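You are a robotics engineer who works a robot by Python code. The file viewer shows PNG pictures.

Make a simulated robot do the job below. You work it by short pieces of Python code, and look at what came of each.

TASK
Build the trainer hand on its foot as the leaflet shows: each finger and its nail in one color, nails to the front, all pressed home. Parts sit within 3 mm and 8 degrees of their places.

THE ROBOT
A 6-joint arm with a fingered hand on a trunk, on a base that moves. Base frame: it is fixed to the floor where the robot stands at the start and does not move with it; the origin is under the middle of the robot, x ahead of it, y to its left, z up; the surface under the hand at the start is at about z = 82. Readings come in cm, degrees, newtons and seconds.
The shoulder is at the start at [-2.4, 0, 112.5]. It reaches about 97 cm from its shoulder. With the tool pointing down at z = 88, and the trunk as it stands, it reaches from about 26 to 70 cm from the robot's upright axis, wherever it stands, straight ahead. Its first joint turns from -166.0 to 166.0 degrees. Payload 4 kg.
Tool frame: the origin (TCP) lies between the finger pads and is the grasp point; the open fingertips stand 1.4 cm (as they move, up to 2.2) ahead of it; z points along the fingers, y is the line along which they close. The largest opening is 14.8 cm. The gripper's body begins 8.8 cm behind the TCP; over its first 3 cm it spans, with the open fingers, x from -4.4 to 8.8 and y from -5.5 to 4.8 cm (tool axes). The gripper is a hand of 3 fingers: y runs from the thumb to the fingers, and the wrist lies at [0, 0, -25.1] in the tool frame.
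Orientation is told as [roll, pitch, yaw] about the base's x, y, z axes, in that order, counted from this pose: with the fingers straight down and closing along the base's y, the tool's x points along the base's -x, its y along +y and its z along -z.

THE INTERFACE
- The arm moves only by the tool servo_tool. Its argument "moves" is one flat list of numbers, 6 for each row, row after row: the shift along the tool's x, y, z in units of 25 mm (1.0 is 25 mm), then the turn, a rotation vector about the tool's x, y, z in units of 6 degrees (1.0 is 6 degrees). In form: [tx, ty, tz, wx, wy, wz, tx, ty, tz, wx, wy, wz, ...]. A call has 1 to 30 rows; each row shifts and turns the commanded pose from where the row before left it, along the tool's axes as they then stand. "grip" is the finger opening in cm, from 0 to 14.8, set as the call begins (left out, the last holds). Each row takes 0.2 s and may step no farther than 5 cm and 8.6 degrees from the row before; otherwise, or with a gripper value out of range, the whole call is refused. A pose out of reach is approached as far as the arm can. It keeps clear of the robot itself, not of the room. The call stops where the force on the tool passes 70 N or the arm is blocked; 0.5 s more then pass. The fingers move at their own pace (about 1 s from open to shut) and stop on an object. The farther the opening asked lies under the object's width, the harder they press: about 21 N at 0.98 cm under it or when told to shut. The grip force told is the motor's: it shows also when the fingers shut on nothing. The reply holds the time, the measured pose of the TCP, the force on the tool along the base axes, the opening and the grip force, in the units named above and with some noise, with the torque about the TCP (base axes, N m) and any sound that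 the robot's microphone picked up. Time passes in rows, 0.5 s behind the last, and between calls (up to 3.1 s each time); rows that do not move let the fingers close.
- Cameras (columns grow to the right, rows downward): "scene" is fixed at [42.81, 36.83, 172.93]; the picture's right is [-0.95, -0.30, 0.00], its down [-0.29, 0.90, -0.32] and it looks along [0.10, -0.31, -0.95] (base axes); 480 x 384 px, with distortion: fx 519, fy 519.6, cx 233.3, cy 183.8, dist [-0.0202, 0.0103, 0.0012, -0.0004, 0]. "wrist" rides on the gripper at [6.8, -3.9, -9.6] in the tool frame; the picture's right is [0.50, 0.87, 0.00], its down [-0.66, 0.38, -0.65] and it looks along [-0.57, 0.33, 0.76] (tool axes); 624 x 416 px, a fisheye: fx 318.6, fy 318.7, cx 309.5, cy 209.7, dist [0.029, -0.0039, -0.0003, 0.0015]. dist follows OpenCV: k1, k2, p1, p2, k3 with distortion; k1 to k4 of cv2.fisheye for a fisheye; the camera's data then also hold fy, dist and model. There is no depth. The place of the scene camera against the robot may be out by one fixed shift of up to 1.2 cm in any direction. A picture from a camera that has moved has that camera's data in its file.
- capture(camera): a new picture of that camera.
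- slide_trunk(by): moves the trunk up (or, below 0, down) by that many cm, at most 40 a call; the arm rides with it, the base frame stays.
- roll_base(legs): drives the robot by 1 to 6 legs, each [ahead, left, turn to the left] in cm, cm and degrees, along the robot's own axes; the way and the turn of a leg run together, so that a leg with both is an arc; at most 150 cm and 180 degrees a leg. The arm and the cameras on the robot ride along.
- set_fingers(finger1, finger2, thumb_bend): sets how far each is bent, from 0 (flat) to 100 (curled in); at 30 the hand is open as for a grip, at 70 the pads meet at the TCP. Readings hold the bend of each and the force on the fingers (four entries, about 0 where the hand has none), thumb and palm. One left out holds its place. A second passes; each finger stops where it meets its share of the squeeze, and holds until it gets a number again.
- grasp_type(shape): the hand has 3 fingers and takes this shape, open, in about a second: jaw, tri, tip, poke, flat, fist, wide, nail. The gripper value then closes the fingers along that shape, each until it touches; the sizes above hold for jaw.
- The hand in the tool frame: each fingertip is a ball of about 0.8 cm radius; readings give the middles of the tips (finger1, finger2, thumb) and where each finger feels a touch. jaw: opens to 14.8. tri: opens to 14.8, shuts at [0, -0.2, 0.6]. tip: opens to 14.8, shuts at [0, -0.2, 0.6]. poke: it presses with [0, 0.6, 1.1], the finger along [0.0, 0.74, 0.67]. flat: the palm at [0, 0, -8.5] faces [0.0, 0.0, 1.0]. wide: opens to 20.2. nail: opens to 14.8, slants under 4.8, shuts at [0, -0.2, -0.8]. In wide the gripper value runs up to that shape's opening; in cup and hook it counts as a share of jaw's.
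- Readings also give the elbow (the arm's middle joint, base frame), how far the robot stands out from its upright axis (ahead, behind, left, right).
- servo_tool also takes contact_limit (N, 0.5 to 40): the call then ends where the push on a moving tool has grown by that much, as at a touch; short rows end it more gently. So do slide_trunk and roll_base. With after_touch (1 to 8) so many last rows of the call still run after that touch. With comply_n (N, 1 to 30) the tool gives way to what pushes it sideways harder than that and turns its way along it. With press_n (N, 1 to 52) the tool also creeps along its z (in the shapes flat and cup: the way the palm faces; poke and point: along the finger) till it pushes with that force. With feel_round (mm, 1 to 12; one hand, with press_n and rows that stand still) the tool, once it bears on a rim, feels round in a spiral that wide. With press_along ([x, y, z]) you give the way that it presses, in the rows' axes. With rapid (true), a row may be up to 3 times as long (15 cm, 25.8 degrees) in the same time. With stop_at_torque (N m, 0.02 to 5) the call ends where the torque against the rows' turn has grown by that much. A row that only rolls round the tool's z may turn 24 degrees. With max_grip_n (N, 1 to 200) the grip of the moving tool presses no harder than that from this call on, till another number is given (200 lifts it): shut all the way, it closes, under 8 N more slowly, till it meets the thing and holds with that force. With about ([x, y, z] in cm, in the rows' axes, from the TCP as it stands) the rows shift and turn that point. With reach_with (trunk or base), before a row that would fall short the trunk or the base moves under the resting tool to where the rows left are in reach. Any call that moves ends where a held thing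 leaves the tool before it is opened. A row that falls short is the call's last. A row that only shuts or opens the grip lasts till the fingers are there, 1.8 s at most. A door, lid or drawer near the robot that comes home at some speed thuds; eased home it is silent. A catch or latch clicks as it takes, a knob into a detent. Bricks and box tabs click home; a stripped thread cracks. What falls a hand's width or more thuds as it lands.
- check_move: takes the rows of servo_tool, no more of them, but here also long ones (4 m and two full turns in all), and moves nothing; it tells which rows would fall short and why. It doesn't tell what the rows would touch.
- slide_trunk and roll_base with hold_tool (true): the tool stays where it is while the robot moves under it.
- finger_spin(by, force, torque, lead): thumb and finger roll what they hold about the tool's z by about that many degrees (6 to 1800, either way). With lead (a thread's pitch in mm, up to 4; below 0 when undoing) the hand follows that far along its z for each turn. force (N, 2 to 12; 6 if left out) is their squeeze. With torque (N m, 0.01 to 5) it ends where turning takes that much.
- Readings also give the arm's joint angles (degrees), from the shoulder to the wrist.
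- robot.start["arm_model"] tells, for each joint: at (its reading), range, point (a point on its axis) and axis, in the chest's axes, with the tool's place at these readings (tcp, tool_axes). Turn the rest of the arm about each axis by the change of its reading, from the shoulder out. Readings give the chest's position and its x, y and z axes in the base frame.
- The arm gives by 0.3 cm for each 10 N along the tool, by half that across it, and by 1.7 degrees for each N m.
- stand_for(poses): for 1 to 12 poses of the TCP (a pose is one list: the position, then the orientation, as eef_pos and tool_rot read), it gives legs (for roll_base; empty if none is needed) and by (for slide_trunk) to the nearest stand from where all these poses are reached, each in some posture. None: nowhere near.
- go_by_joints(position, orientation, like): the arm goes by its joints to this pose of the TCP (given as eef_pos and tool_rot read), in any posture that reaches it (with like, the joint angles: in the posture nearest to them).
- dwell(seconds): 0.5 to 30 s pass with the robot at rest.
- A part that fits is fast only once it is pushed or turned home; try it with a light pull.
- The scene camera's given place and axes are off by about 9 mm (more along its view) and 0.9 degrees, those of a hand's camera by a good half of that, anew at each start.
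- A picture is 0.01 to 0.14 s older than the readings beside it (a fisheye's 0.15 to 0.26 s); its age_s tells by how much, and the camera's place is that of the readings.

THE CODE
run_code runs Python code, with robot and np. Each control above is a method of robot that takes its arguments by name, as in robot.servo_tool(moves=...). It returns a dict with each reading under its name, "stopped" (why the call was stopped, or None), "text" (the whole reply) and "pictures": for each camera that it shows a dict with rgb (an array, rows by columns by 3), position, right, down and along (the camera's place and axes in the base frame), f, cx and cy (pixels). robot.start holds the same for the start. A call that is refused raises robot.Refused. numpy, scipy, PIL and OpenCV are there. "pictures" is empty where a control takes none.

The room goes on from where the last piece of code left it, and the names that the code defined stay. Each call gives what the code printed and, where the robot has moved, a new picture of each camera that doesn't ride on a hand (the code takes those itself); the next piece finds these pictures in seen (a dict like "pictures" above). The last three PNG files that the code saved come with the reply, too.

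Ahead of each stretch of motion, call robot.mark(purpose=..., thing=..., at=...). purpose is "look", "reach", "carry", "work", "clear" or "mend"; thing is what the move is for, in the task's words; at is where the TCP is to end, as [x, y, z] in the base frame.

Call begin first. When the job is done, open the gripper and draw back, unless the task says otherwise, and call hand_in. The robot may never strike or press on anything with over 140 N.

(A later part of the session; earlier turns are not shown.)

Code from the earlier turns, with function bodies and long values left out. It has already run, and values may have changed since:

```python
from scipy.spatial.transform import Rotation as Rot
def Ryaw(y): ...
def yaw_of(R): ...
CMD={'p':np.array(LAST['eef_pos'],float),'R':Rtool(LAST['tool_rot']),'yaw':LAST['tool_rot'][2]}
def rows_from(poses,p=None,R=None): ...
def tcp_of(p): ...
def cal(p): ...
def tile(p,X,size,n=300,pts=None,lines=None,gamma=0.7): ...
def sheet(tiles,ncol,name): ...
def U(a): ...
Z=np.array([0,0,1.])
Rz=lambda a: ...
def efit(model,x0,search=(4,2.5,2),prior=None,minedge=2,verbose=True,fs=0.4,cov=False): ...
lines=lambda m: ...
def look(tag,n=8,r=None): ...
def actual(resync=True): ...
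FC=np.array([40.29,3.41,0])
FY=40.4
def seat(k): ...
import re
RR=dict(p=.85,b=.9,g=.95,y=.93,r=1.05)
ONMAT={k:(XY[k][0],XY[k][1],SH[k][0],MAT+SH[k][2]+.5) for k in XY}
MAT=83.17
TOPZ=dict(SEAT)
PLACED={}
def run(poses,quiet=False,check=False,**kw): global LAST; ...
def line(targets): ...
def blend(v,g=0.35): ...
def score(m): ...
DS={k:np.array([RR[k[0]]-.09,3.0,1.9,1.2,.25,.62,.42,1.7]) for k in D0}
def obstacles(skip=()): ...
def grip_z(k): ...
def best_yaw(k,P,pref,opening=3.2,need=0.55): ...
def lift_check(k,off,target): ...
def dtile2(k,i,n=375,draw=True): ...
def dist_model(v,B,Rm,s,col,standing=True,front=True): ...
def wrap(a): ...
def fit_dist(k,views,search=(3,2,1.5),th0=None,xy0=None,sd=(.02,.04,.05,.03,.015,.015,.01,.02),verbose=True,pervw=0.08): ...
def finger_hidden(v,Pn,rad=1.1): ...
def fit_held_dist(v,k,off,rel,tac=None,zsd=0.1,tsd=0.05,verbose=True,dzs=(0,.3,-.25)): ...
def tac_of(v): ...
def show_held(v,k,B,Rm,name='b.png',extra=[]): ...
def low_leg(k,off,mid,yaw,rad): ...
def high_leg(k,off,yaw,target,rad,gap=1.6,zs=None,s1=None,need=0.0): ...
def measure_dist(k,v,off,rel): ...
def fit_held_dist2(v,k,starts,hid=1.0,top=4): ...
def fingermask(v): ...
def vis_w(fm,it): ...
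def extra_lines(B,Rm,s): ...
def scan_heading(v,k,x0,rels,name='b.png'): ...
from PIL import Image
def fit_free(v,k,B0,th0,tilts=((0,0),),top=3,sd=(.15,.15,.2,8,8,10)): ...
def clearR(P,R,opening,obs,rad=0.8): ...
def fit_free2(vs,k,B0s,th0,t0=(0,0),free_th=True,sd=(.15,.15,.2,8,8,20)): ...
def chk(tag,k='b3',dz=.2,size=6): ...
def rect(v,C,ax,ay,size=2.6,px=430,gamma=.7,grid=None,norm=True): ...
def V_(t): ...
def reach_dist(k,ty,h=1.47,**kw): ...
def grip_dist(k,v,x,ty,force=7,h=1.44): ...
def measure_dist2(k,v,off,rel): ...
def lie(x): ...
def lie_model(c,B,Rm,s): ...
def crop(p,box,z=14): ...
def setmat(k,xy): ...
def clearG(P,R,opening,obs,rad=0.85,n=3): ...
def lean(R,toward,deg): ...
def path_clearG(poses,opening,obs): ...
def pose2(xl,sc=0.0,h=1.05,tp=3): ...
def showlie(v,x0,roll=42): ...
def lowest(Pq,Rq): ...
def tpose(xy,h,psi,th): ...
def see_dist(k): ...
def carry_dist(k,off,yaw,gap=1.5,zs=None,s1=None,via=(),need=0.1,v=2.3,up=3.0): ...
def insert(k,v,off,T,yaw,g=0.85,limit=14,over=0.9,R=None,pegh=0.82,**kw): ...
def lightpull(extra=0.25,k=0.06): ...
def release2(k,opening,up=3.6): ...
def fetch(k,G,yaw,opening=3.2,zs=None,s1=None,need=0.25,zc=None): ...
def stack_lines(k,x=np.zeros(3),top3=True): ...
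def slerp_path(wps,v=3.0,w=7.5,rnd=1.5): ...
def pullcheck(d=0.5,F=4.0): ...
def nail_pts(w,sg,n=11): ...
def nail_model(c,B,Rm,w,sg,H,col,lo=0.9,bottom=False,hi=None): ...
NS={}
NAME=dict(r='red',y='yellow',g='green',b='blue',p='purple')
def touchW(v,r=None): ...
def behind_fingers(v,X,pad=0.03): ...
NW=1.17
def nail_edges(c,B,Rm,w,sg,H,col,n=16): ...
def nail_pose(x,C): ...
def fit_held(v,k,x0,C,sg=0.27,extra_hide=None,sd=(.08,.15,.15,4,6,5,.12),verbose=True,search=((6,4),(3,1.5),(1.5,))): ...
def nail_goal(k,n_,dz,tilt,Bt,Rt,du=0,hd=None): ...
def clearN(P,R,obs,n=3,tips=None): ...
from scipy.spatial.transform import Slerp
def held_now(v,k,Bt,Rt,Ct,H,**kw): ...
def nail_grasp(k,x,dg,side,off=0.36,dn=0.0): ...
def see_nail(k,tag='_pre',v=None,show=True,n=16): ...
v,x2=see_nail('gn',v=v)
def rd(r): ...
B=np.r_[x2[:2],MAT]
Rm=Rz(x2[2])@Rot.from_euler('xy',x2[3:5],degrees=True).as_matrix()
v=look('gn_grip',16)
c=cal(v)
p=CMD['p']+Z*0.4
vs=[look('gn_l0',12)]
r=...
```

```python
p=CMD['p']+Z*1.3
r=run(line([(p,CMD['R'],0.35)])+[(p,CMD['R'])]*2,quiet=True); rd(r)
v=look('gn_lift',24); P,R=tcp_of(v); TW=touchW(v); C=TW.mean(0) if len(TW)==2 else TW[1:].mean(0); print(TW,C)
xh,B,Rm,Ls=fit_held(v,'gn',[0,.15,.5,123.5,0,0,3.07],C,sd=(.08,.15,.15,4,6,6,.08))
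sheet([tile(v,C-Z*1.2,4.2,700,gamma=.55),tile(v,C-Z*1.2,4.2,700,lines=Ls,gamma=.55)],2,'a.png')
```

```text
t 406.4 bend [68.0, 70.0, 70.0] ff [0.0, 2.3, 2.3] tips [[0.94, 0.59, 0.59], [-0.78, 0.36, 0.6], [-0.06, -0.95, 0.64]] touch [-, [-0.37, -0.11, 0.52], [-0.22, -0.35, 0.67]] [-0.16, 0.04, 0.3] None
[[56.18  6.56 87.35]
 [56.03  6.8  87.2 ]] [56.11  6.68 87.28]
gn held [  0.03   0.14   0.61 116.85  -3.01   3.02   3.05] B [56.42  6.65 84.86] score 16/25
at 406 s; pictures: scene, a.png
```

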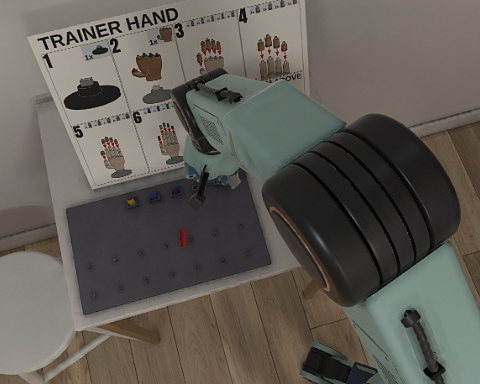

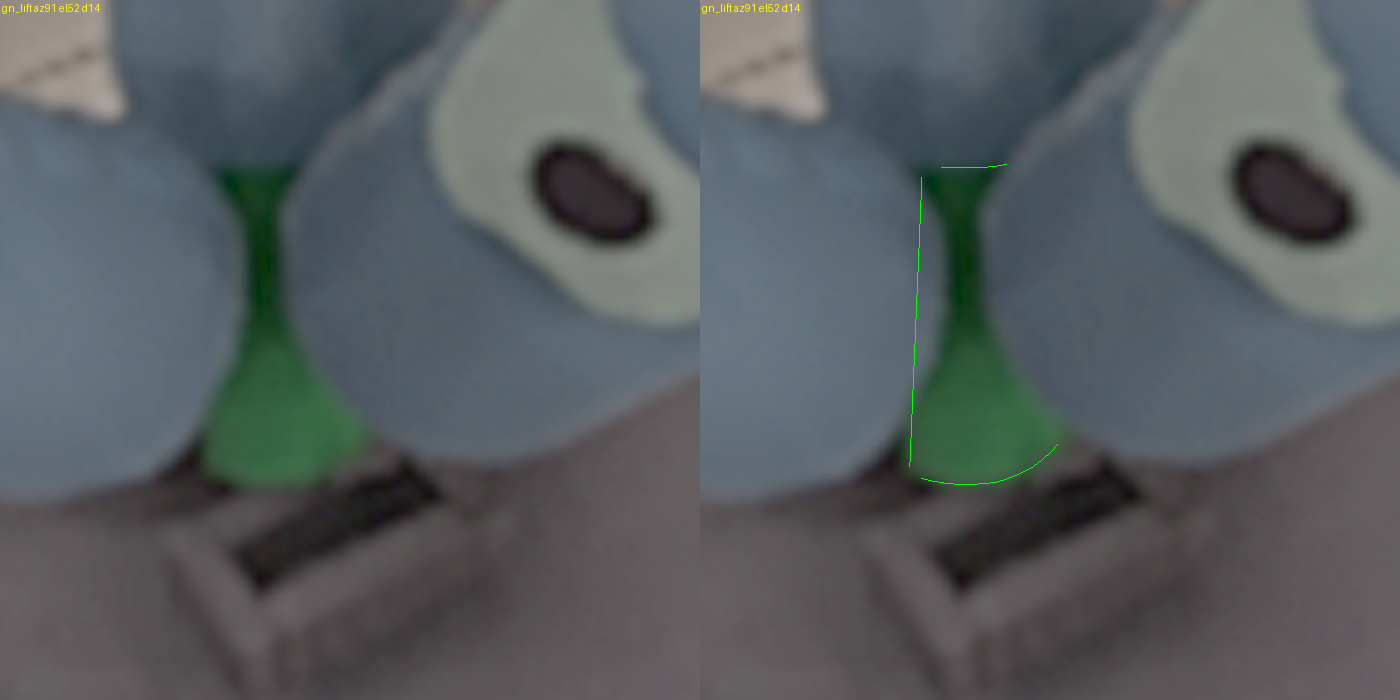

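```python
xh=np.array([.03,.14,.6,120,-2.5,2.5,3.05]); B,Rm=nail_pose(xh,C)
Bt=(B-P)@R; Rt=R.T@Rm; Ct=(C-P)@R; print(Bt,Ct)
for k in ('gna','gnb'): ONMAT.pop(k,None)
obs=obstacles()
Ph,Rh=nail_goal('g',0.42,-1.75,2.5,Bt,Rt); print('home',Ph,yaw_of(Rh),clearN(Ph,Rh,obs,4))
Pv,Rv=nail_goal('g',0.7,0.55,2.5,Bt,Rt); print('hover',Pv)
def smooth_path(wps,v=1.5,acc=0.3,rnd=4,R1=None,f0=.1,f1=.85,v0=0.3,v1=0.3):
    """constant top speed v (cm a row), gentle ramps; turns from the present orientation to R1 between fractions f0 and f1"""
    Pp=[CMD['p'].copy()]+[np.array(p,float) for p in wps]; dense=[Pp[0]]
    for i in range(1,len(Pp)):
        a=dense[-1]
        if i<len(Pp)-1:
            d0=np.linalg.norm(Pp[i]-Pp[i-1]); d1=np.linalg.norm(Pp[i+1]-Pp[i]); A=Pp[i]+(Pp[i-1]-Pp[i])*min(rnd/d0,.48); Bq=Pp[i]+(Pp[i+1]-Pp[i])*min(rnd/d1,.48)
            dense+=[a+(A-a)*t for t in np.linspace(0,1,60)[1:]]+[(1-t)**2*A+2*t*(1-t)*Pp[i]+t*t*Bq for t in np.linspace(0,1,40)[1:]]
        else: dense+=[a+(Pp[i]-a)*t for t in np.linspace(0,1,60)[1:]]
    D=np.array(dense); ds=np.linalg.norm(np.diff(D,axis=0),axis=1); s=np.r_[0,np.cumsum(ds)]; m=(s[1:]+s[:-1])/2
    vv=np.minimum.reduce([np.full(len(m),v),np.sqrt(v0**2+2*acc*m),np.sqrt(v1**2+2*acc*(s[-1]-m))]); t=np.r_[0,np.cumsum(ds/vv+1e-9)]
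    n=int(np.ceil(t[-1])); tt=np.arange(1,n+1)/n*t[-1]; Q=np.stack([np.interp(tt,t,D[:,k]) for k in range(3)],1); f=np.clip((np.interp(tt,t,s)/s[-1]-f0)/(f1-f0),0,1); f=f*f*(3-2*f)*.5+f*.5
    R1=CMD['R'] if R1 is None else R1
    return list(zip(Q,Slerp([0,1],Rot.from_matrix([CMD['R'],R1]))(f).as_matrix()))
p0=CMD['p']
poses=smooth_path([np.r_[p0[:2]+[-2,3],103],Pv+[6,3,1.6],Pv+Z*1.3,Pv],v=1.6,acc=.25,rnd=5,R1=Rv)
for q,Q in poses: print(q,clearN(q,Q,obs,1),q+Q@Bt)
print(len(poses),robot.check_move(moves=rows_from(poses[:30]))['text'][:100])
```

```text
[-0.16  0.01  3.03] [-0.29 -0.23  0.59]
home [ 40.98   4.69 108.28] [  -1.22   -2.25 -106.19] [('Tg', -0.1), ('Fg', 0.5), ('Ty', 1.09), ('Tb', 1.28)]
hover [ 40.8    4.91 110.58]
[56.55  6.77 88.28] [('gnh', 2.97)] [56.49  6.63 85.25]
[56.47  6.9  88.93] [('gnh', 3.62)] [56.41  6.76 85.9 ]
[56.35  7.08 89.82] [('gnh', 4.51)] [56.29  6.93 86.78]
[56.2   7.3  90.94] [('Fr', 5.03)] [56.14  7.15 87.91]
[56.02  7.57 92.31] [('Fr', 4.92)] [55.96  7.42 89.27]
[55.82  7.88 93.84] [('Fr', 4.86)] [55.75  7.72 90.81]
[55.61  8.18 95.38] [('Fr', 5.14)] [55.55  8.02 92.35]
[55.41  8.49 96.92] [('Fr', 5.77)] [55.34  8.32 93.89]
[55.2   8.79 98.46] [('Tr', 6.6)] [55.13  8.62 95.43]
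[ 54.9    9.04 100.  ] [('Fy', 7.16)] [54.82  8.86 96.97]
[ 54.45   9.2  101.51] [('Fy', 6.88)] [54.36  9.02 98.48]
[ 53.85   9.27 102.97] [('Fy', 6.69)] [53.76  9.08 99.94]
[ 53.12   9.25 104.37] [('Fy', 6.63)] [ 53.02   9.05 101.34]
[ 52.25   9.13 105.69] [('Ty', 6.58)] [ 52.15   8.92 102.66]
[ 51.27   8.93 106.92] [('Ty', 6.4)] [ 51.17   8.71 103.89]
[ 50.26   8.7  108.11] [('Fy', 6.04)] [ 50.15   8.47 105.09]
[ 49.22   8.45 109.28] [('Ty', 5.62)] [ 49.1    8.22 106.25]
[ 48.09   8.13 110.34] [('Ty', 5.25)] [ 47.97   7.89 107.31]
[ 46.84   7.72 111.22] [('Ty', 5.05)] [ 46.72   7.47 108.2 ]
[ 45.48   7.19 111.83] [('Ty', 4.96)] [ 45.36   6.94 108.81]
[ 44.07   6.54 112.04] [('Tg', 4.39)] [ 43.94   6.29 109.01]
[ 42.82   5.91 111.96] [('Tg', 3.81)] [ 42.69   5.66 108.94]
[ 41.79   5.4  111.82] [('Tg', 3.45)] [ 41.67   5.15 108.8 ]
[ 41.02   5.01 111.56] [('Tg', 3.18)] [ 40.89   4.76 108.53]
[ 40.8    4.91 111.  ] [('Tg', 2.62)] [ 40.67   4.66 107.97]
[ 40.8    4.91 110.58] [('Tg', 2.2)] [ 40.67   4.66 107.55]
26 every row is in reach
fingertips at the last pose, as now bent (base frame): [[41.6, 5.8, 110.0], [4
at 406 s; pictures: scene
```

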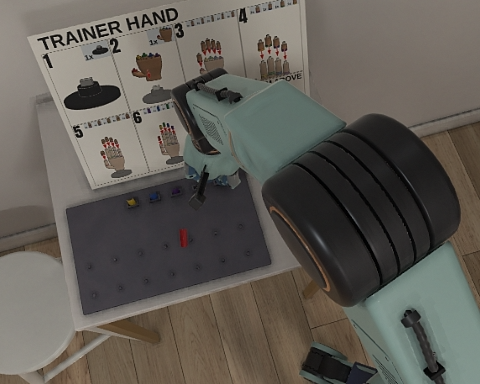

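```python
robot.mark(purpose='carry',thing='green nail',at=Ph.tolist())
r=run(poses+[poses[-1]]*2); rd(r)
def hover_look(k,tag,Bt,Rt,Ct,H,size=5,n=24,doblend=True,sd=(.05,.1,.1,3,4,4,.02),hide=None):
    v=look(tag,n); P,R=tcp_of(v); c=cal(v); kk=k[0]+'3'; s=seat(k[0])
    if doblend: blend(v)
    xh,B,Rm,Ls=held_now(v,k,Bt,Rt,Ct,H,sd=sd,extra_hide=hide); print('in tool',(B-P)@R,'was',Bt)
    B0=s-Z*DS[kk][1]; Rm3=Rz(FY+90)
    sheet([tile(v,s-Z*.2,size,750,gamma=.6),tile(v,s-Z*.2,size,750,gamma=.6,lines=Ls+lines(dist_model(c,B0,Rm3,DS[kk],k[0],False))+extra_lines(B0,Rm3,DS[kk]))],2,'a.png')
    return v,B,Rm
if not r['stopped']: v,B,Rm=hover_look('gn','gn_hover',Bt,Rt,Ct,3.05); print(DS['g3'])
```

```text
t 412.1 [40.63, 5.14, 110.62] [-1.4, -2.6, -106.1] F [-0.6, 0.5, -0.2] open 0.33 ff [0.2, 2.2, 2.0]  | mean force: [0.15, 0.29, -0.17] | touch: [-, [-0.3, -0.09, 0.65], [-0.2, -0.21, 0.6]]
t 412.1 bend [68.0, 70.0, 70.0] ff [0.2, 2.2, 2.0] tips [[0.94, 0.59, 0.59], [-0.78, 0.36, 0.6], [-0.06, -0.95, 0.64]] touch [-, [-0.3, -0.09, 0.65], [-0.2, -0.21, 0.6]] [0.15, 0.29, -0.17] None
pose err [-0.13  0.21  0.03] [ 0.12 -0.38 -0.05]
gn held [  0.04   0.15   0.63 128.42   0.31   3.87   3.05] B [ 40.58   4.8  107.62] score 16/23
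in tool [-0.19  0.07  2.99] was [-0.16  0.01  3.03]
[0.87 3.01 1.85 1.2  0.2  0.63 0.42 1.62]
at 412 s; pictures: scene, a.png
```

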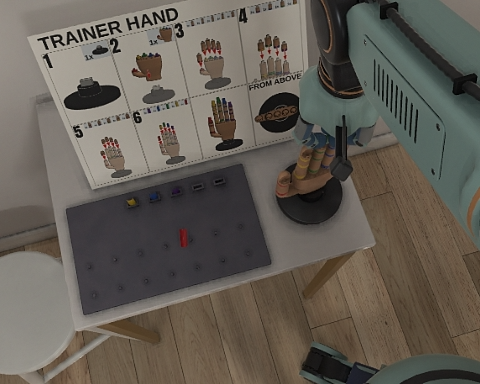

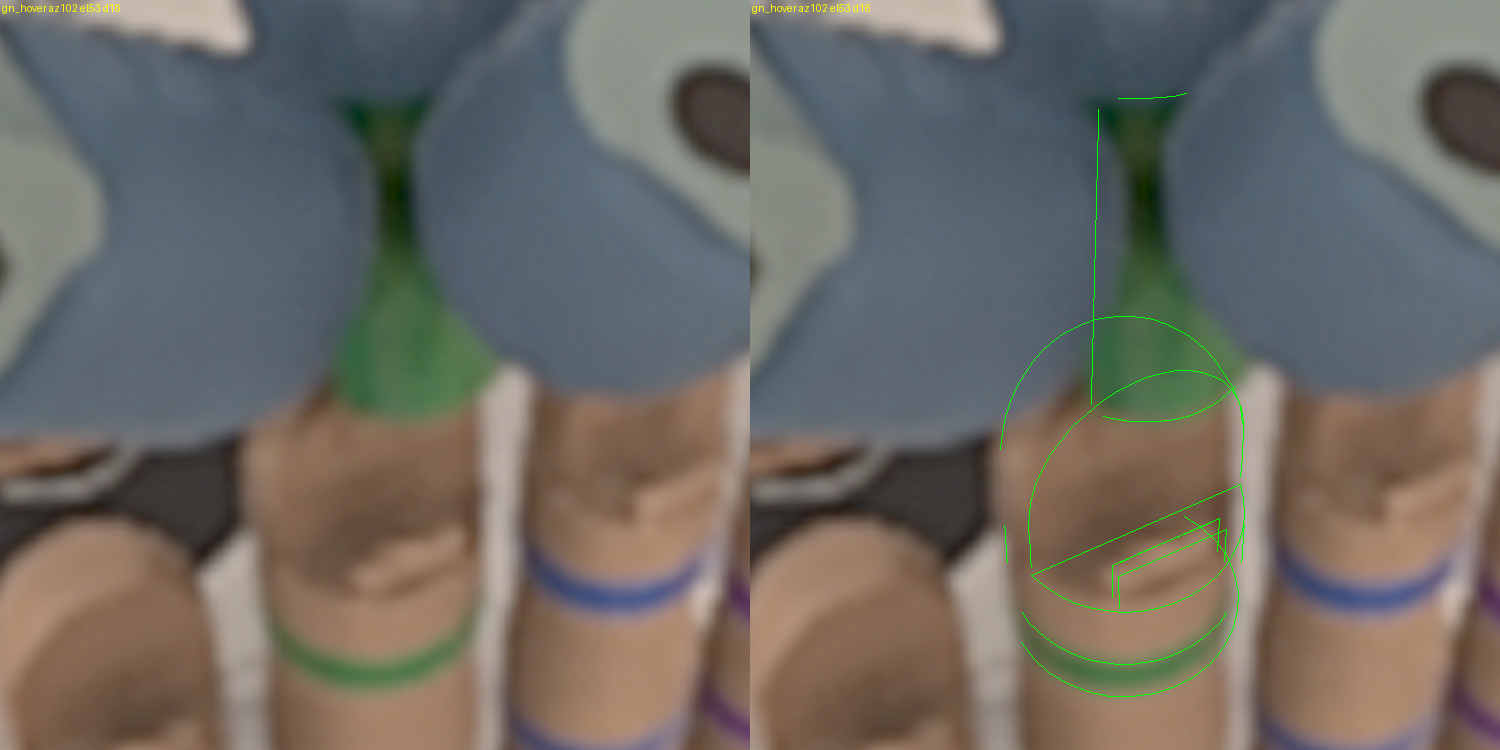

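```python
def tip_fit(v,kk,hide_above=True,sd=(.15,.15,.05,1.5,1.5,3)):
    c=cal(v); s=seat(kk[0]); B0=s-Z*DS[kk][1]
    def mod(x,W=None):
        B=B0+x[:3]; Rm=Rz(FY+90+x[3]); m=dist_model(c,B,Rm,DS[kk],kk[0],True); m=[m[i] for i in (0,1,2,3,len(m)-1)]
        return m if W is None else [it[:4]+(w,) for it,w in zip(m,W)]
    W=[it[4]*(~behind_fingers(v,it[1],.1)) for it in mod(np.zeros(4))]
    x=efit(lambda x:mod(x,W),np.zeros(4),search=(3,2,1.5),prior=lambda x:x/np.array([.15,.15,.04,2])*.6,minedge=1.2,verbose=False)
    return x
xt=tip_fit(v,'g3'); print(xt)
nv,uv_=U(FY+90),U(FY)
def rel(B,k,xt): d=B-seat(k)-xt[:3]; return np.array([d@nv,d@uv_,d[2]])
e=rel(B,'g',xt); print('nail end (n,u,z from top)',e)
P,R=tcp_of(v); err=P-CMD['p']; W3=np.array([nv,uv_,Z])
def goto_rel(e,tgt,err,g=0.6): return CMD['p']+(np.array(tgt)-e)@W3+(1-g)*err
q1=goto_rel(e,[.58,0,-.2],err); q2=goto_rel(e,[.46,0,-.9],err)
robot.mark(purpose='carry',thing='green nail',at=Ph.tolist())
r=run(line([(q1,CMD['R'],0.35),(q2,CMD['R'],0.25)])+[(q2,CMD['R'])]*2,contact_limit=2); rd(r)
Bt=(B-P)@R; Rt=R.T@Rm
v,B,Rm=hover_look('gn','gn_in',Bt,Rt,Ct,3.05,size=4.2); xt=tip_fit(v,'g3'); print(xt,rel(B,'g',xt))
```

```text
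[ 0.01 -0.04 -0.01 -0.82]
nail end (n,u,z from top) [0.9  0.04 0.62]
t 413.9 [40.98, 4.78, 109.18] [-1.4, -2.6, -106.1] F [0.3, 0.8, 0.1] open 0.33 ff [0.1, 2.2, 2.1]  | mean force: [-0.13, 0.16, -0.38] | touch: [-, [-0.34, -0.07, 0.56], [-0.28, -0.31, 0.66]]
t 413.9 bend [68.0, 70.0, 70.0] ff [0.1, 2.2, 2.1] tips [[0.94, 0.59, 0.59], [-0.78, 0.36, 0.6], [-0.06, -0.95, 0.64]] touch [-, [-0.34, -0.07, 0.56], [-0.28, -0.31, 0.66]] [-0.13, 0.16, -0.38] None
pose err [0.01 0.04 0.11] [ 0.12 -0.23 -0.08]
gn held [  0.03   0.14   0.62 127.19   0.71   2.96   3.05] B [ 40.85   4.41 106.18] score 16/24
in tool [-0.19  0.02  3.01] was [-0.19  0.07  2.99]
[ 0.09 -0.08 -0.01  0.22] [ 0.52 -0.04 -0.82]
at 414 s; pictures: scene, a.png
```

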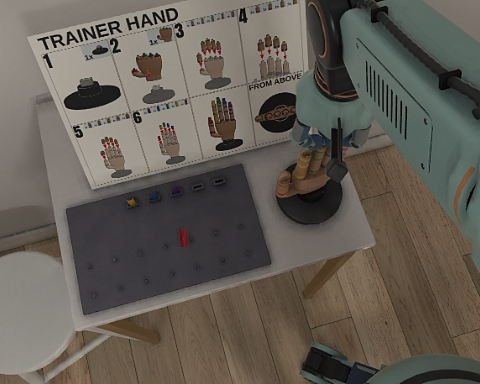

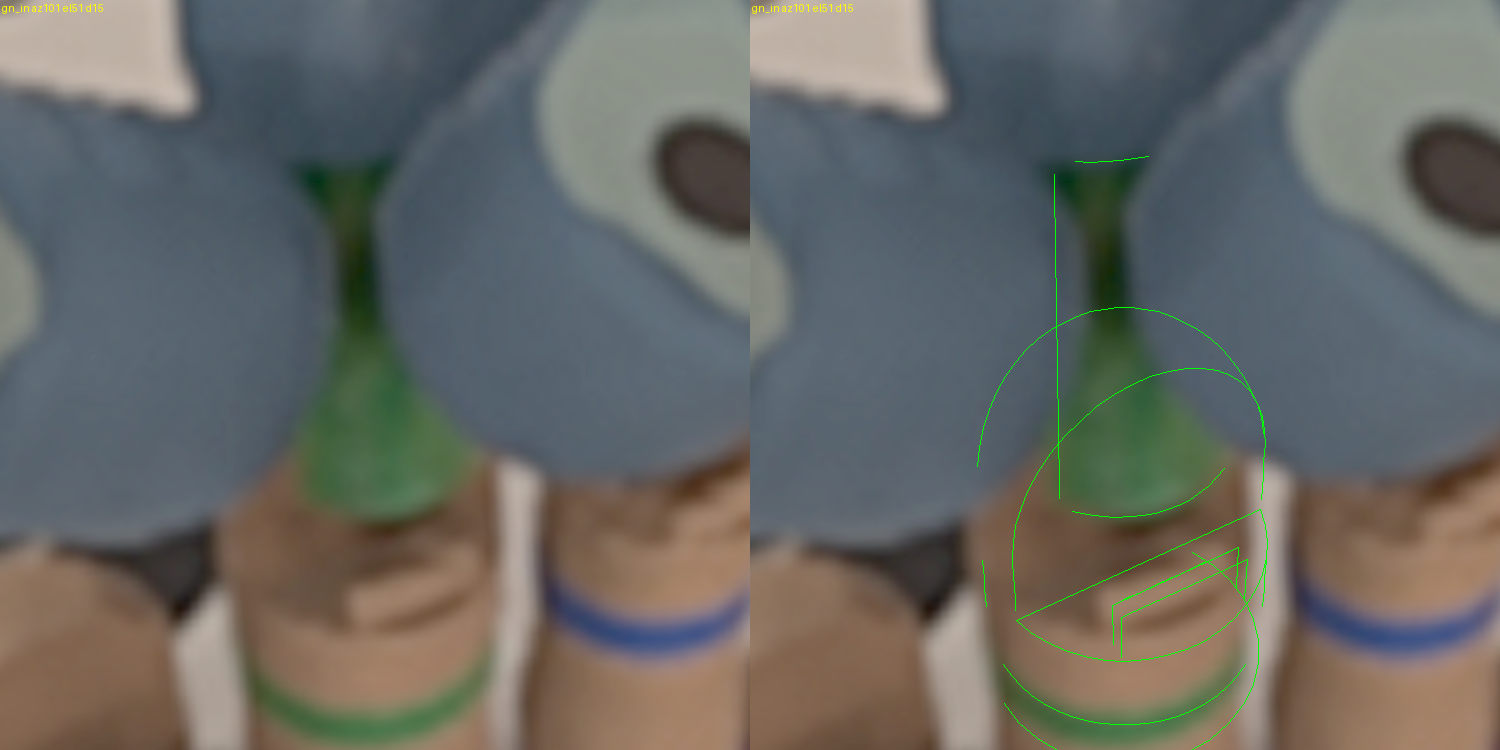

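```python
e=rel(B,'g',xt); P,R=tcp_of(v); err=P-CMD['p']; Bt=(B-P)@R; Rt=R.T@Rm
q1=goto_rel(e,[.33,0,-1.12],err); q2=goto_rel(e,[.33,0,-1.95],err)
robot.mark(purpose='work',thing='green nail',at=q2.tolist())
r=run(line([(q1,CMD['R'],0.2),(q2,CMD['R'],0.14)])+[(q2,CMD['R'])]*2,contact_limit=2.5); rd(r)
v,B,Rm=hover_look('gn','gn_in2',Bt,Rt,Ct,3.05,size=4.2,doblend=False); xt=tip_fit(v,'g3'); print(xt,rel(B,'g',xt)); P,R=tcp_of(v); print('rigid',rel(P+R@Bt,'g',xt))
```

```text
t 416.2 [41.04, 4.63, 108.29] [-1.4, -2.6, -106.1] F [-0.4, -0.1, 1.0] open 0.33 ff [0.2, 2.6, 2.4] STOP stopped in row 9: the force on the tool changed by as much a | touch: [-, [-0.25, -0.13, 0.66], [-0.17, -0.27, 0.7]] | heard: snap
t 416.2 bend [68.0, 70.0, 70.0] ff [0.2, 2.6, 2.4] tips [[0.94, 0.59, 0.59], [-0.69, 0.41, 0.49], [-0.06, -0.95, 0.64]] touch [-, [-0.25, -0.13, 0.66], [-0.17, -0.27, 0.7]] None stopped in row 9: the force on the tool changed by as much as was asked; the commanded pose now lies on the row's line, as far along as the tool got
gn held [  0.05   0.16   0.68 128.14  -1.32   2.76   3.05] B [ 41.04   4.39 105.44] score 15/26
in tool [-0.11  0.09  2.95] was [-0.19  0.02  3.01]
[ 0.09 -0.1  -0.01  0.6 ] [ 0.4   0.1  -1.55]
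rigid [ 0.41 -0.   -1.61]
at 416 s; pictures: scene, a.png
```

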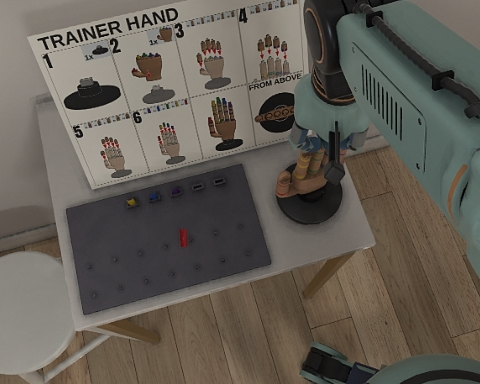

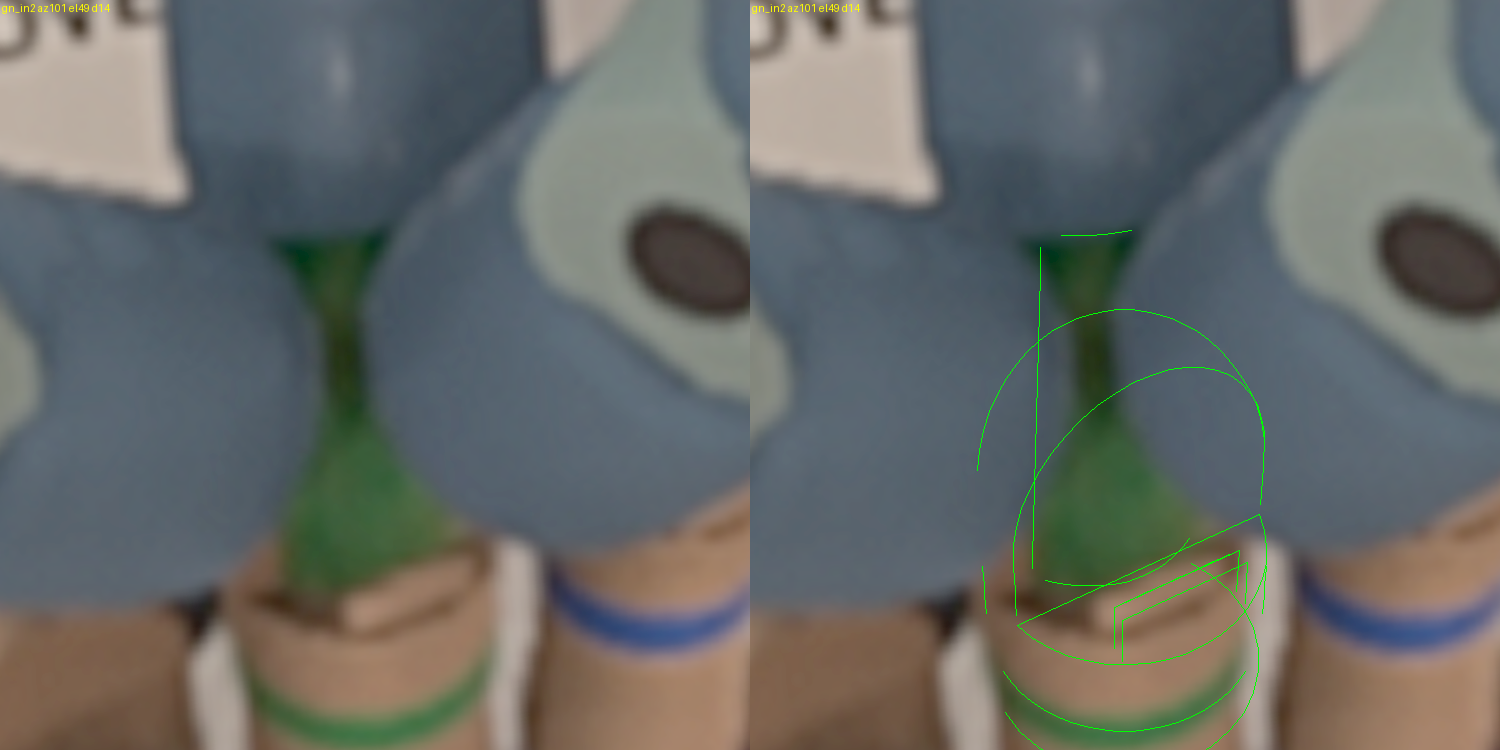

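```python
def mf(r): return np.array(r.get('mean force') or r['contact_force'])
q=CMD['p']-Z*0.3
r=run(line([(q,CMD['R'],0.1)])+[(q,CMD['R'])]*3,contact_limit=5); z0=actual(False)[0][2]
va=look('gn_press',16)
q=CMD['p']+Z*(0.05*max(mf(r)[2],0)+0.22)
r=run(line([(q,CMD['R'],0.12)])+[(q,CMD['R'])]*4); z1=actual(False)[0][2]; print(z0,z1)
vb=look('gn_pull',16); s=seat('g')
sheet([tile(w,s-Z*.4,3.6,600,gamma=.55) for w in (v,va,vb)],3,'a.png')
```

```text
t 417.5 [41.04, 4.76, 108.22] [-1.3, -2.7, -106.1] F [0.1, 0.2, 3.1] open 0.33 ff [0.3, 2.8, 2.9]  | mean force: [-0.03, -0.31, 3.19] | touch: [[0.26, 0.48, 0.51], [-0.31, -0.07, 0.49], [-0.17, -0.3, 0.71]]
t 419.2 [41.1, 4.81, 108.43] [-1.3, -2.6, -106.1] F [0.1, -0.1, -1.9] open 0.35 ff [0.1, 2.0, 1.9]  | mean force: [-0.07, -0.33, -1.37] | touch: [-, [-0.29, -0.13, 0.56], [-0.17, -0.3, 0.68]]
108.19060924748757 108.33695788630781
at 419 s; pictures: scene, a.png
```

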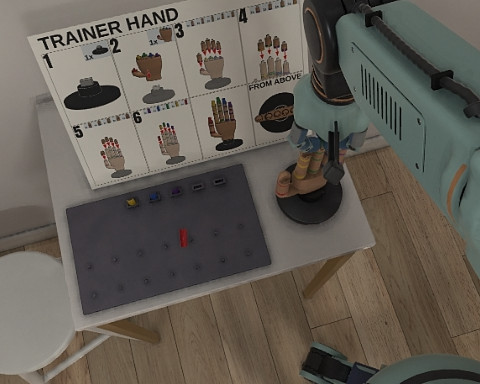

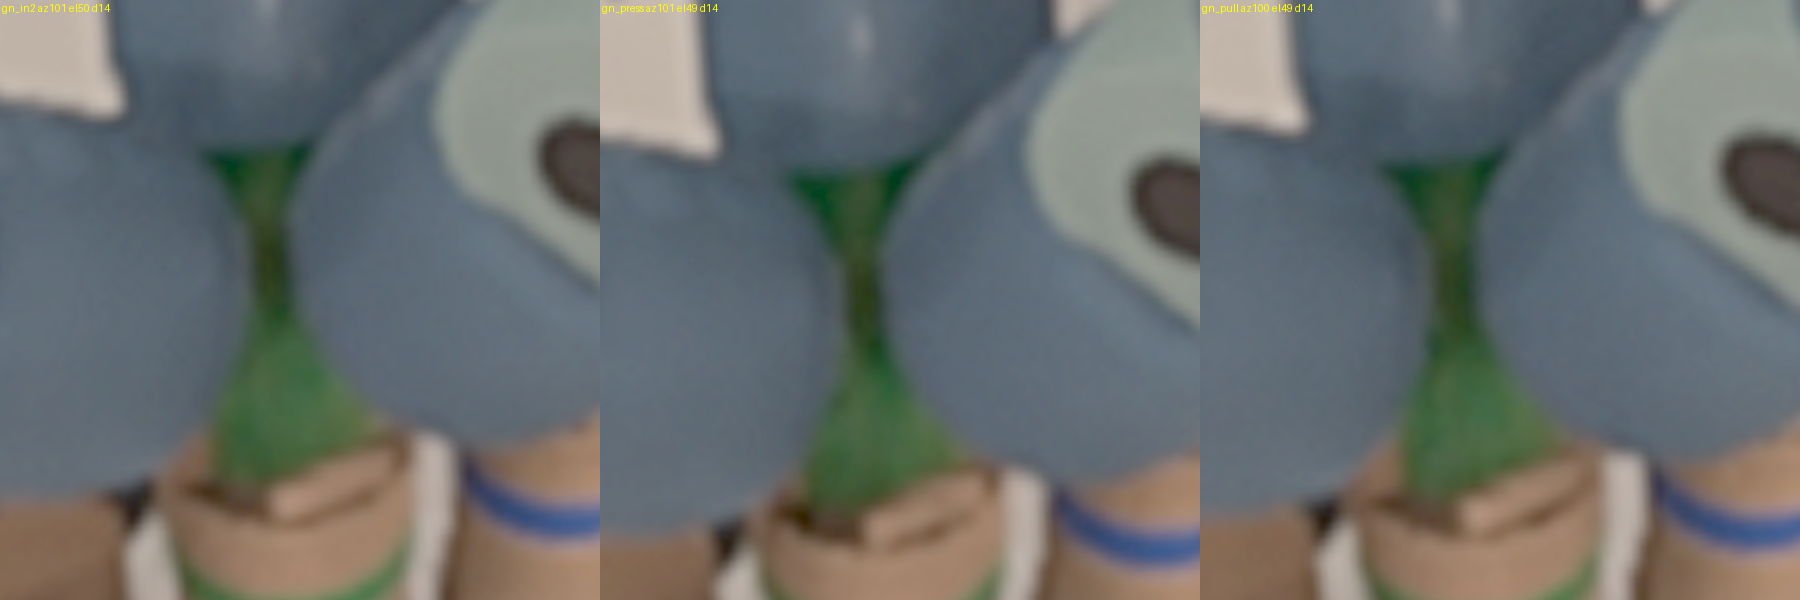

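```python
q=CMD['p']-Z*0.5
r=run(line([(q,CMD['R'],0.17)])+[(q,CMD['R'])]*2,contact_limit=6)
top=q+Z*2.6; robot.mark(purpose='clear',thing='green nail',at=top.tolist())
r=run([(q+Z*.05,CMD['R'])]*3+line([(q+Z*0.8,CMD['R'],0.5),(top,CMD['R'],1.0)])+[(top,CMD['R'])]*2,grip=2.0)
v=look('gn_done',24); blend(v); c=cal(v); xt=tip_fit(v,'g3'); print(xt)
def nail_seen(v,k,xt,H,show='a.png',size=5,tilt0=(0,0)):
    c=cal(v); B0=seat(k[0])+xt[:3]+nv*.4-Z*1.7
    def mod(x,W=None):
        B=B0+x[:3]@W3; Rm=Rz(FY+90+x[3])@Rot.from_euler('xy',x[4:6],degrees=True).as_matrix(); m=nail_edges(c,B,Rm,NW,.27,H,k[0])[:3]
        return m if W is None else [it[:4]+(w,) for it,w in zip(m,W)]
    x=np.r_[0,0,0,0,tilt0].astype(float)
    for sr in ((5,3),(2,1.5)):
        W=[1.*(~behind_fingers(v,it[1],.1)) for it in mod(x)]; W[0][:4]=0; W[1][:7]=0
        x=efit(lambda x:mod(x,W),x,search=sr,prior=lambda x:x/np.array([.04,.15,.1,4,5,3])*.6,minedge=1.2,verbose=False)
    print(k,'off place (n,u,z,turn,side tilt,front tilt)',x,'score %.0f/%.0f'%(score(mod(x,W)),sum(w.sum() for w in W)))
    Ls=[it[1][it[4]>0] for it in mod(x,W) if (it[4]>0).sum()>1]
    if show: sheet([tile(v,B0+Z*1.2,size,750,gamma=.6),tile(v,B0+Z*1.2,size,750,gamma=.6,lines=Ls)],2,show)
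    return x
xn=nail_seen(v,'gn',xt,3.05)
```

```text
t 420.4 [41.2, 4.73, 108.07] [-1.2, -2.8, -106.2] F [0.0, -0.2, 3.1] open 0.34 ff [0.3, 2.8, 2.9]  | mean force: [-0.25, -0.63, 3.16] | touch: [[0.23, 0.41, 0.57], [-0.31, -0.14, 0.52], [-0.21, -0.28, 0.69]]
t 423.0 [41.17, 4.67, 110.5] [-1.3, -2.6, -106.2] F [0.4, 0.4, 0.8] open 2.01 ff [0.0, 0.1, 0.0]  | mean force: [0.19, 0.54, -0.06]
pose err [0.04 0.08 0.06] [-0.   -0.21  0.06]
[ 0.07 -0.   -0.01  0.54]
gn off place (n,u,z,turn,side tilt,front tilt) [ 0.    0.11 -0.03 -2.51  0.45  0.1 ] score 48/65
at 423 s; pictures: scene, a.png
```

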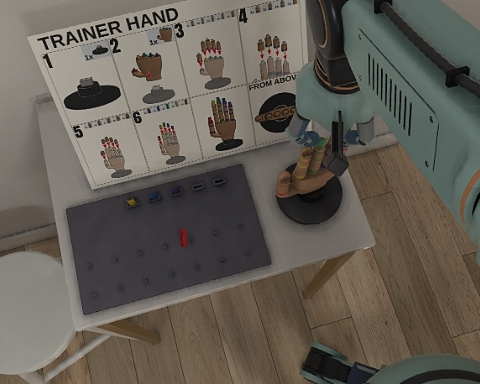

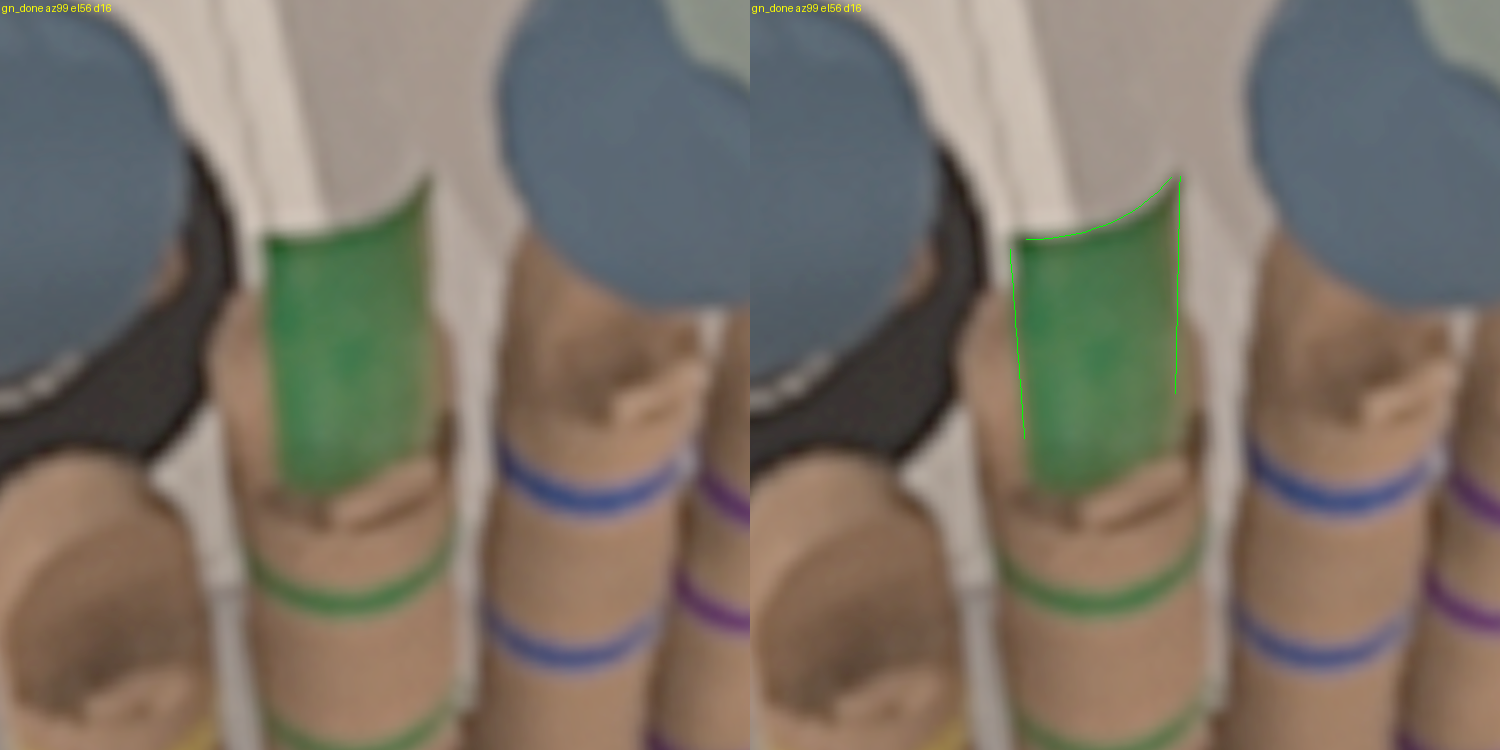

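```python
PLACED['gn']=TOPZ['g']-1.7
def obstacles(skip=()):
    o={k:v for k,v in ONMAT.items() if k[:2] not in skip or k.endswith('nh')}
    for k in 'rygbp':
        c=seat(k)
        if 'F'+k in skip: continue
        o['F'+k]=(c[0],c[1],RR[k]-.07,c[2]-.6); o['T'+k]=(c[0],c[1],.55,c[2])
        if k+'n' in PLACED:
            for j,du in enumerate((-.42,0,.42)): q=c+U(FY+90)*.38+U(FY)*du; o['N%s%d'%(k,j)]=(q[0],q[1],.2,c[2]-1.7+NS[k+'n'][7])
    for i,u in enumerate((-2.8,-1.4,0,1.4,2.8)): c=FC+U(FY)*u; o['palm%d'%i]=(c[0],c[1],1.5,95.95)
    return o
def reach_nail(k,side,dg,via,dn,v=3.8):
    G,yp=nail_grasp(k,NS[k],dg,side,off=0.3,dn=dn); pre=G+Z*1.9; y0=yaw_of(CMD['R'])[2]
    wps=[(np.array(p,float),Ryaw(y0+(yp-y0)*f)) for p,f in via]+[(pre+Z*5,Ryaw(yp)),(pre,Ryaw(yp))]
    poses=slerp_path(wps,v=v,w=7.8,rnd=3); c=path_clearG(poses,1.7,obstacles()); print(len(poses),c,clearG(G,Ryaw(yp),1.7,obstacles((k,))))
    if c[1]<0.3: raise RuntimeError('close')
    robot.mark(purpose='reach',thing=NAME[k[0]]+' nail',at=G.tolist())
    return run(poses+[poses[-1]]*2,check=True,grip=1.7,max_grip_n=5)
print(NAME)
p0=CMD['p']
r=reach_nail('yn',1,0.5,[(p0+[1.5,1,1.2],.1),(p0+[12,6,0],.5)],0.12)
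v,x=see_nail('yn',n=24); Image.fromarray(v['rgb']).resize((1248,832),Image.BICUBIC).save('b.png')
X=np.array([59.03,18.24,MAT+.15]); rect(v,X,np.array([1.,0,0]),np.array([0,1.,0]),5,800).save('c.png')
```

```text
{'r': 'red', 'y': 'yellow', 'g': 'green', 'b': 'blue', 'p': 'purple'}
16 ('ynb', 0.91) [('ynh', 1.14), ('mat', 1.77), ('bna', 2.26)]
t 426.7 [69.64, 15.82, 88.35] [0.1, -0.1, -116.2] F [-0.6, 0.2, -0.3] open 1.65 ff [0.0, 0.1, 0.0]  | mean force: [0.14, -0.28, -0.25]
pose err [-0.14  0.08  0.15] [-0.12 -0.08 -0.16]
yn seen [ 69.6   15.32 123.29] change [ 0.   -0.23 -0.39] score 28 of 38
at 427 s; pictures: scene, a.png, b.png, c.png
```

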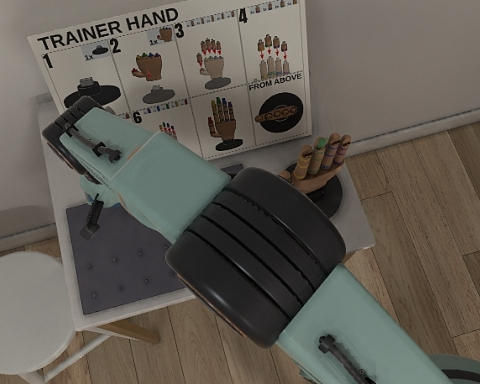

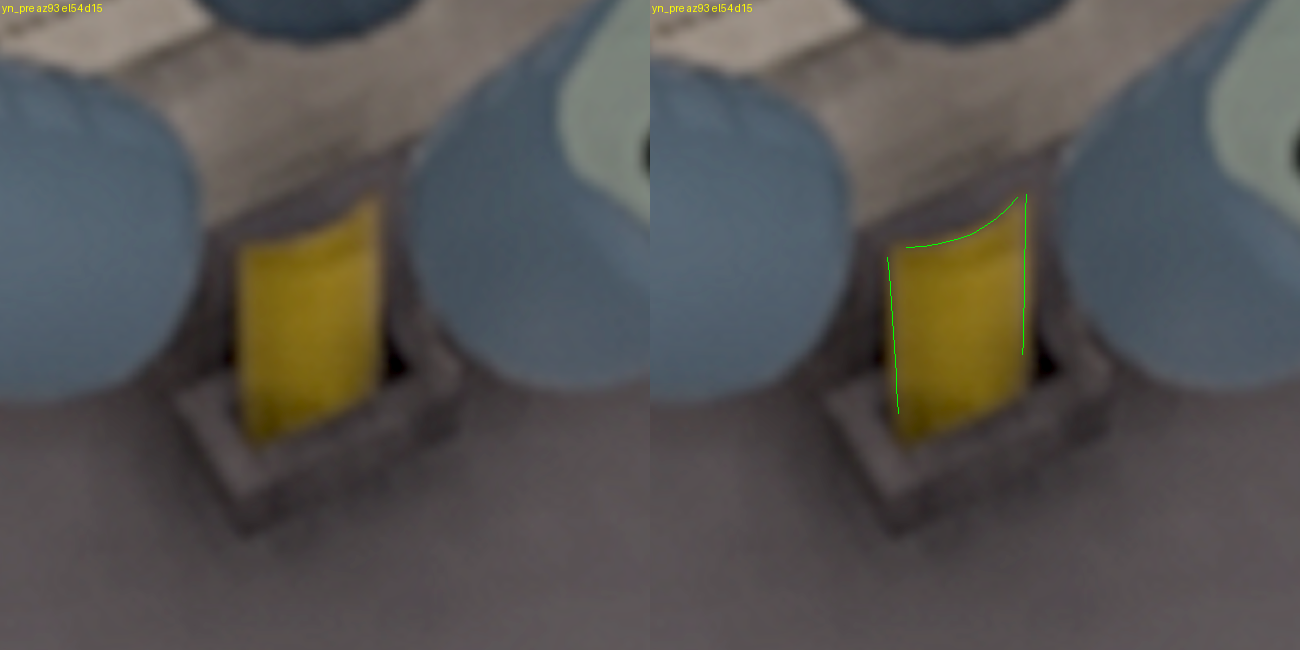

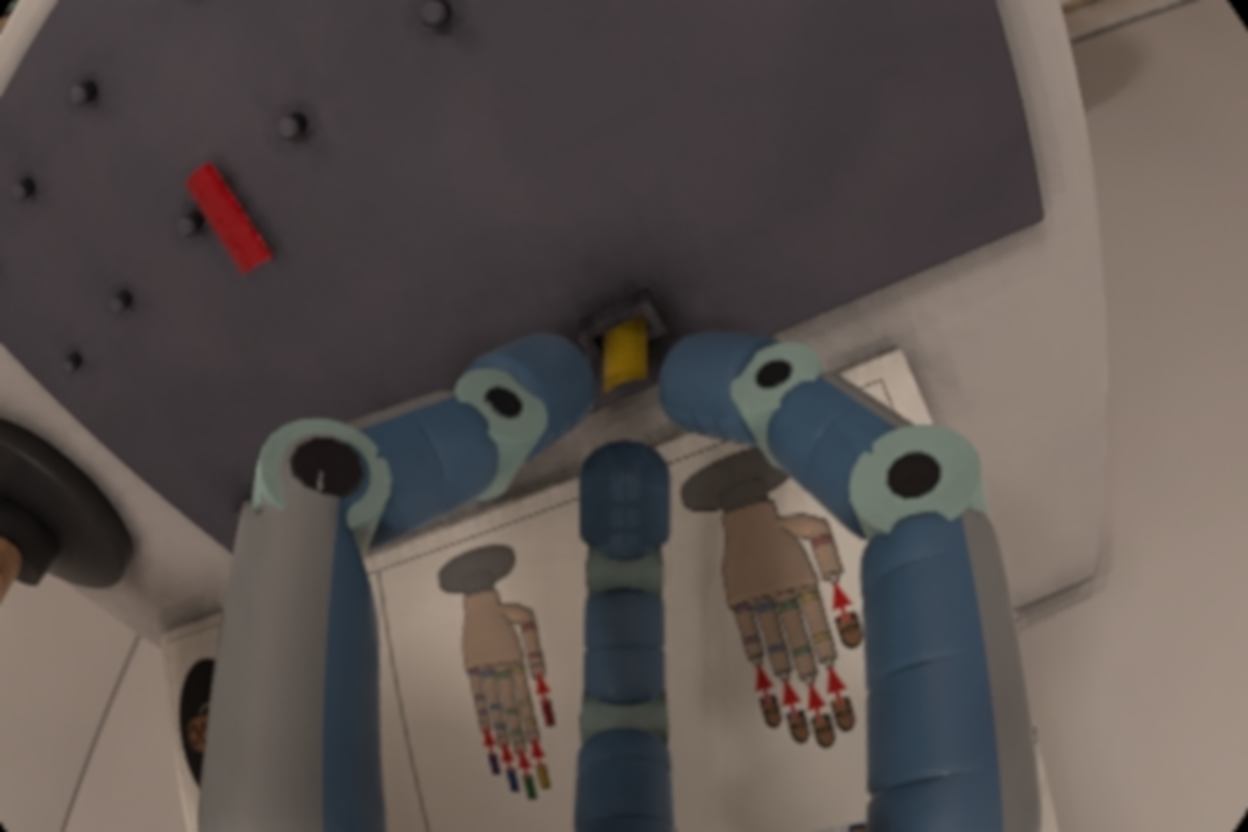

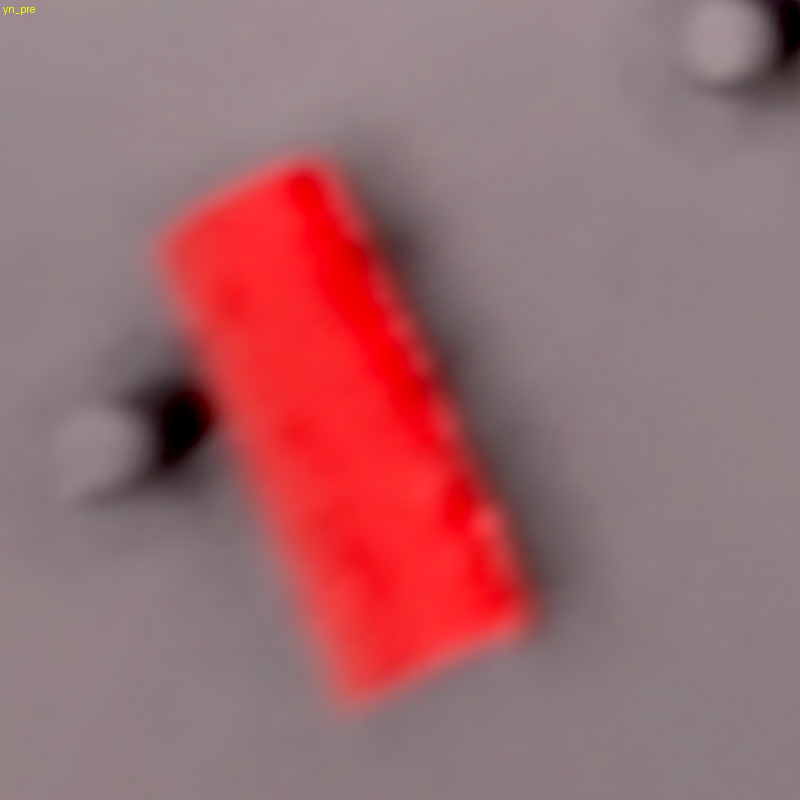

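```python
def down_to_nail(k,v,x,side,dg,dn,off=0.3):
    NS[k]=x; hd=x[2]; G,yp=nail_grasp(k,x,dg,side,off=off,dn=dn); P,R=tcp_of(v); err=P-CMD['p']
    robot.mark(purpose='reach',thing=NAME[k[0]]+' nail',at=G.tolist())
    tgt=G-0.6*err-Z*0.08
    r=run(line([(tgt+Z*0.7,Ryaw(yp),0.8),(tgt,Ryaw(yp),0.5)])+[(tgt,Ryaw(yp))]*2,contact_limit=3)
    v=look(k+'_at',16); v,x2=see_nail(k,v=v); P,R=tcp_of(v)
    G2,_=nail_grasp(k,x2,dg,side,off=off,dn=dn); d=G2-P; print('to go (n,u,z)',d@U(hd),d@U(hd-90),d[2]); NS[k]=x2
    return v,d
v,d=down_to_nail('yn',v,x,1,0.52,0.14)
```

```text
t 428.2 [69.88, 15.51, 86.04] [0.0, -0.1, -116.7] F [0.6, -0.2, 0.1] open 1.65 ff [0.1, 0.1, 0.0]  | mean force: [0.16, -0.49, -0.33]
yn seen [ 69.6   15.45 123.81] change [0.01 0.13 0.52] score 17 of 34
to go (n,u,z) 0.1600076950944698 0.10243765488123131 0.2916620442450153
at 428 s; pictures: scene, a.png
```

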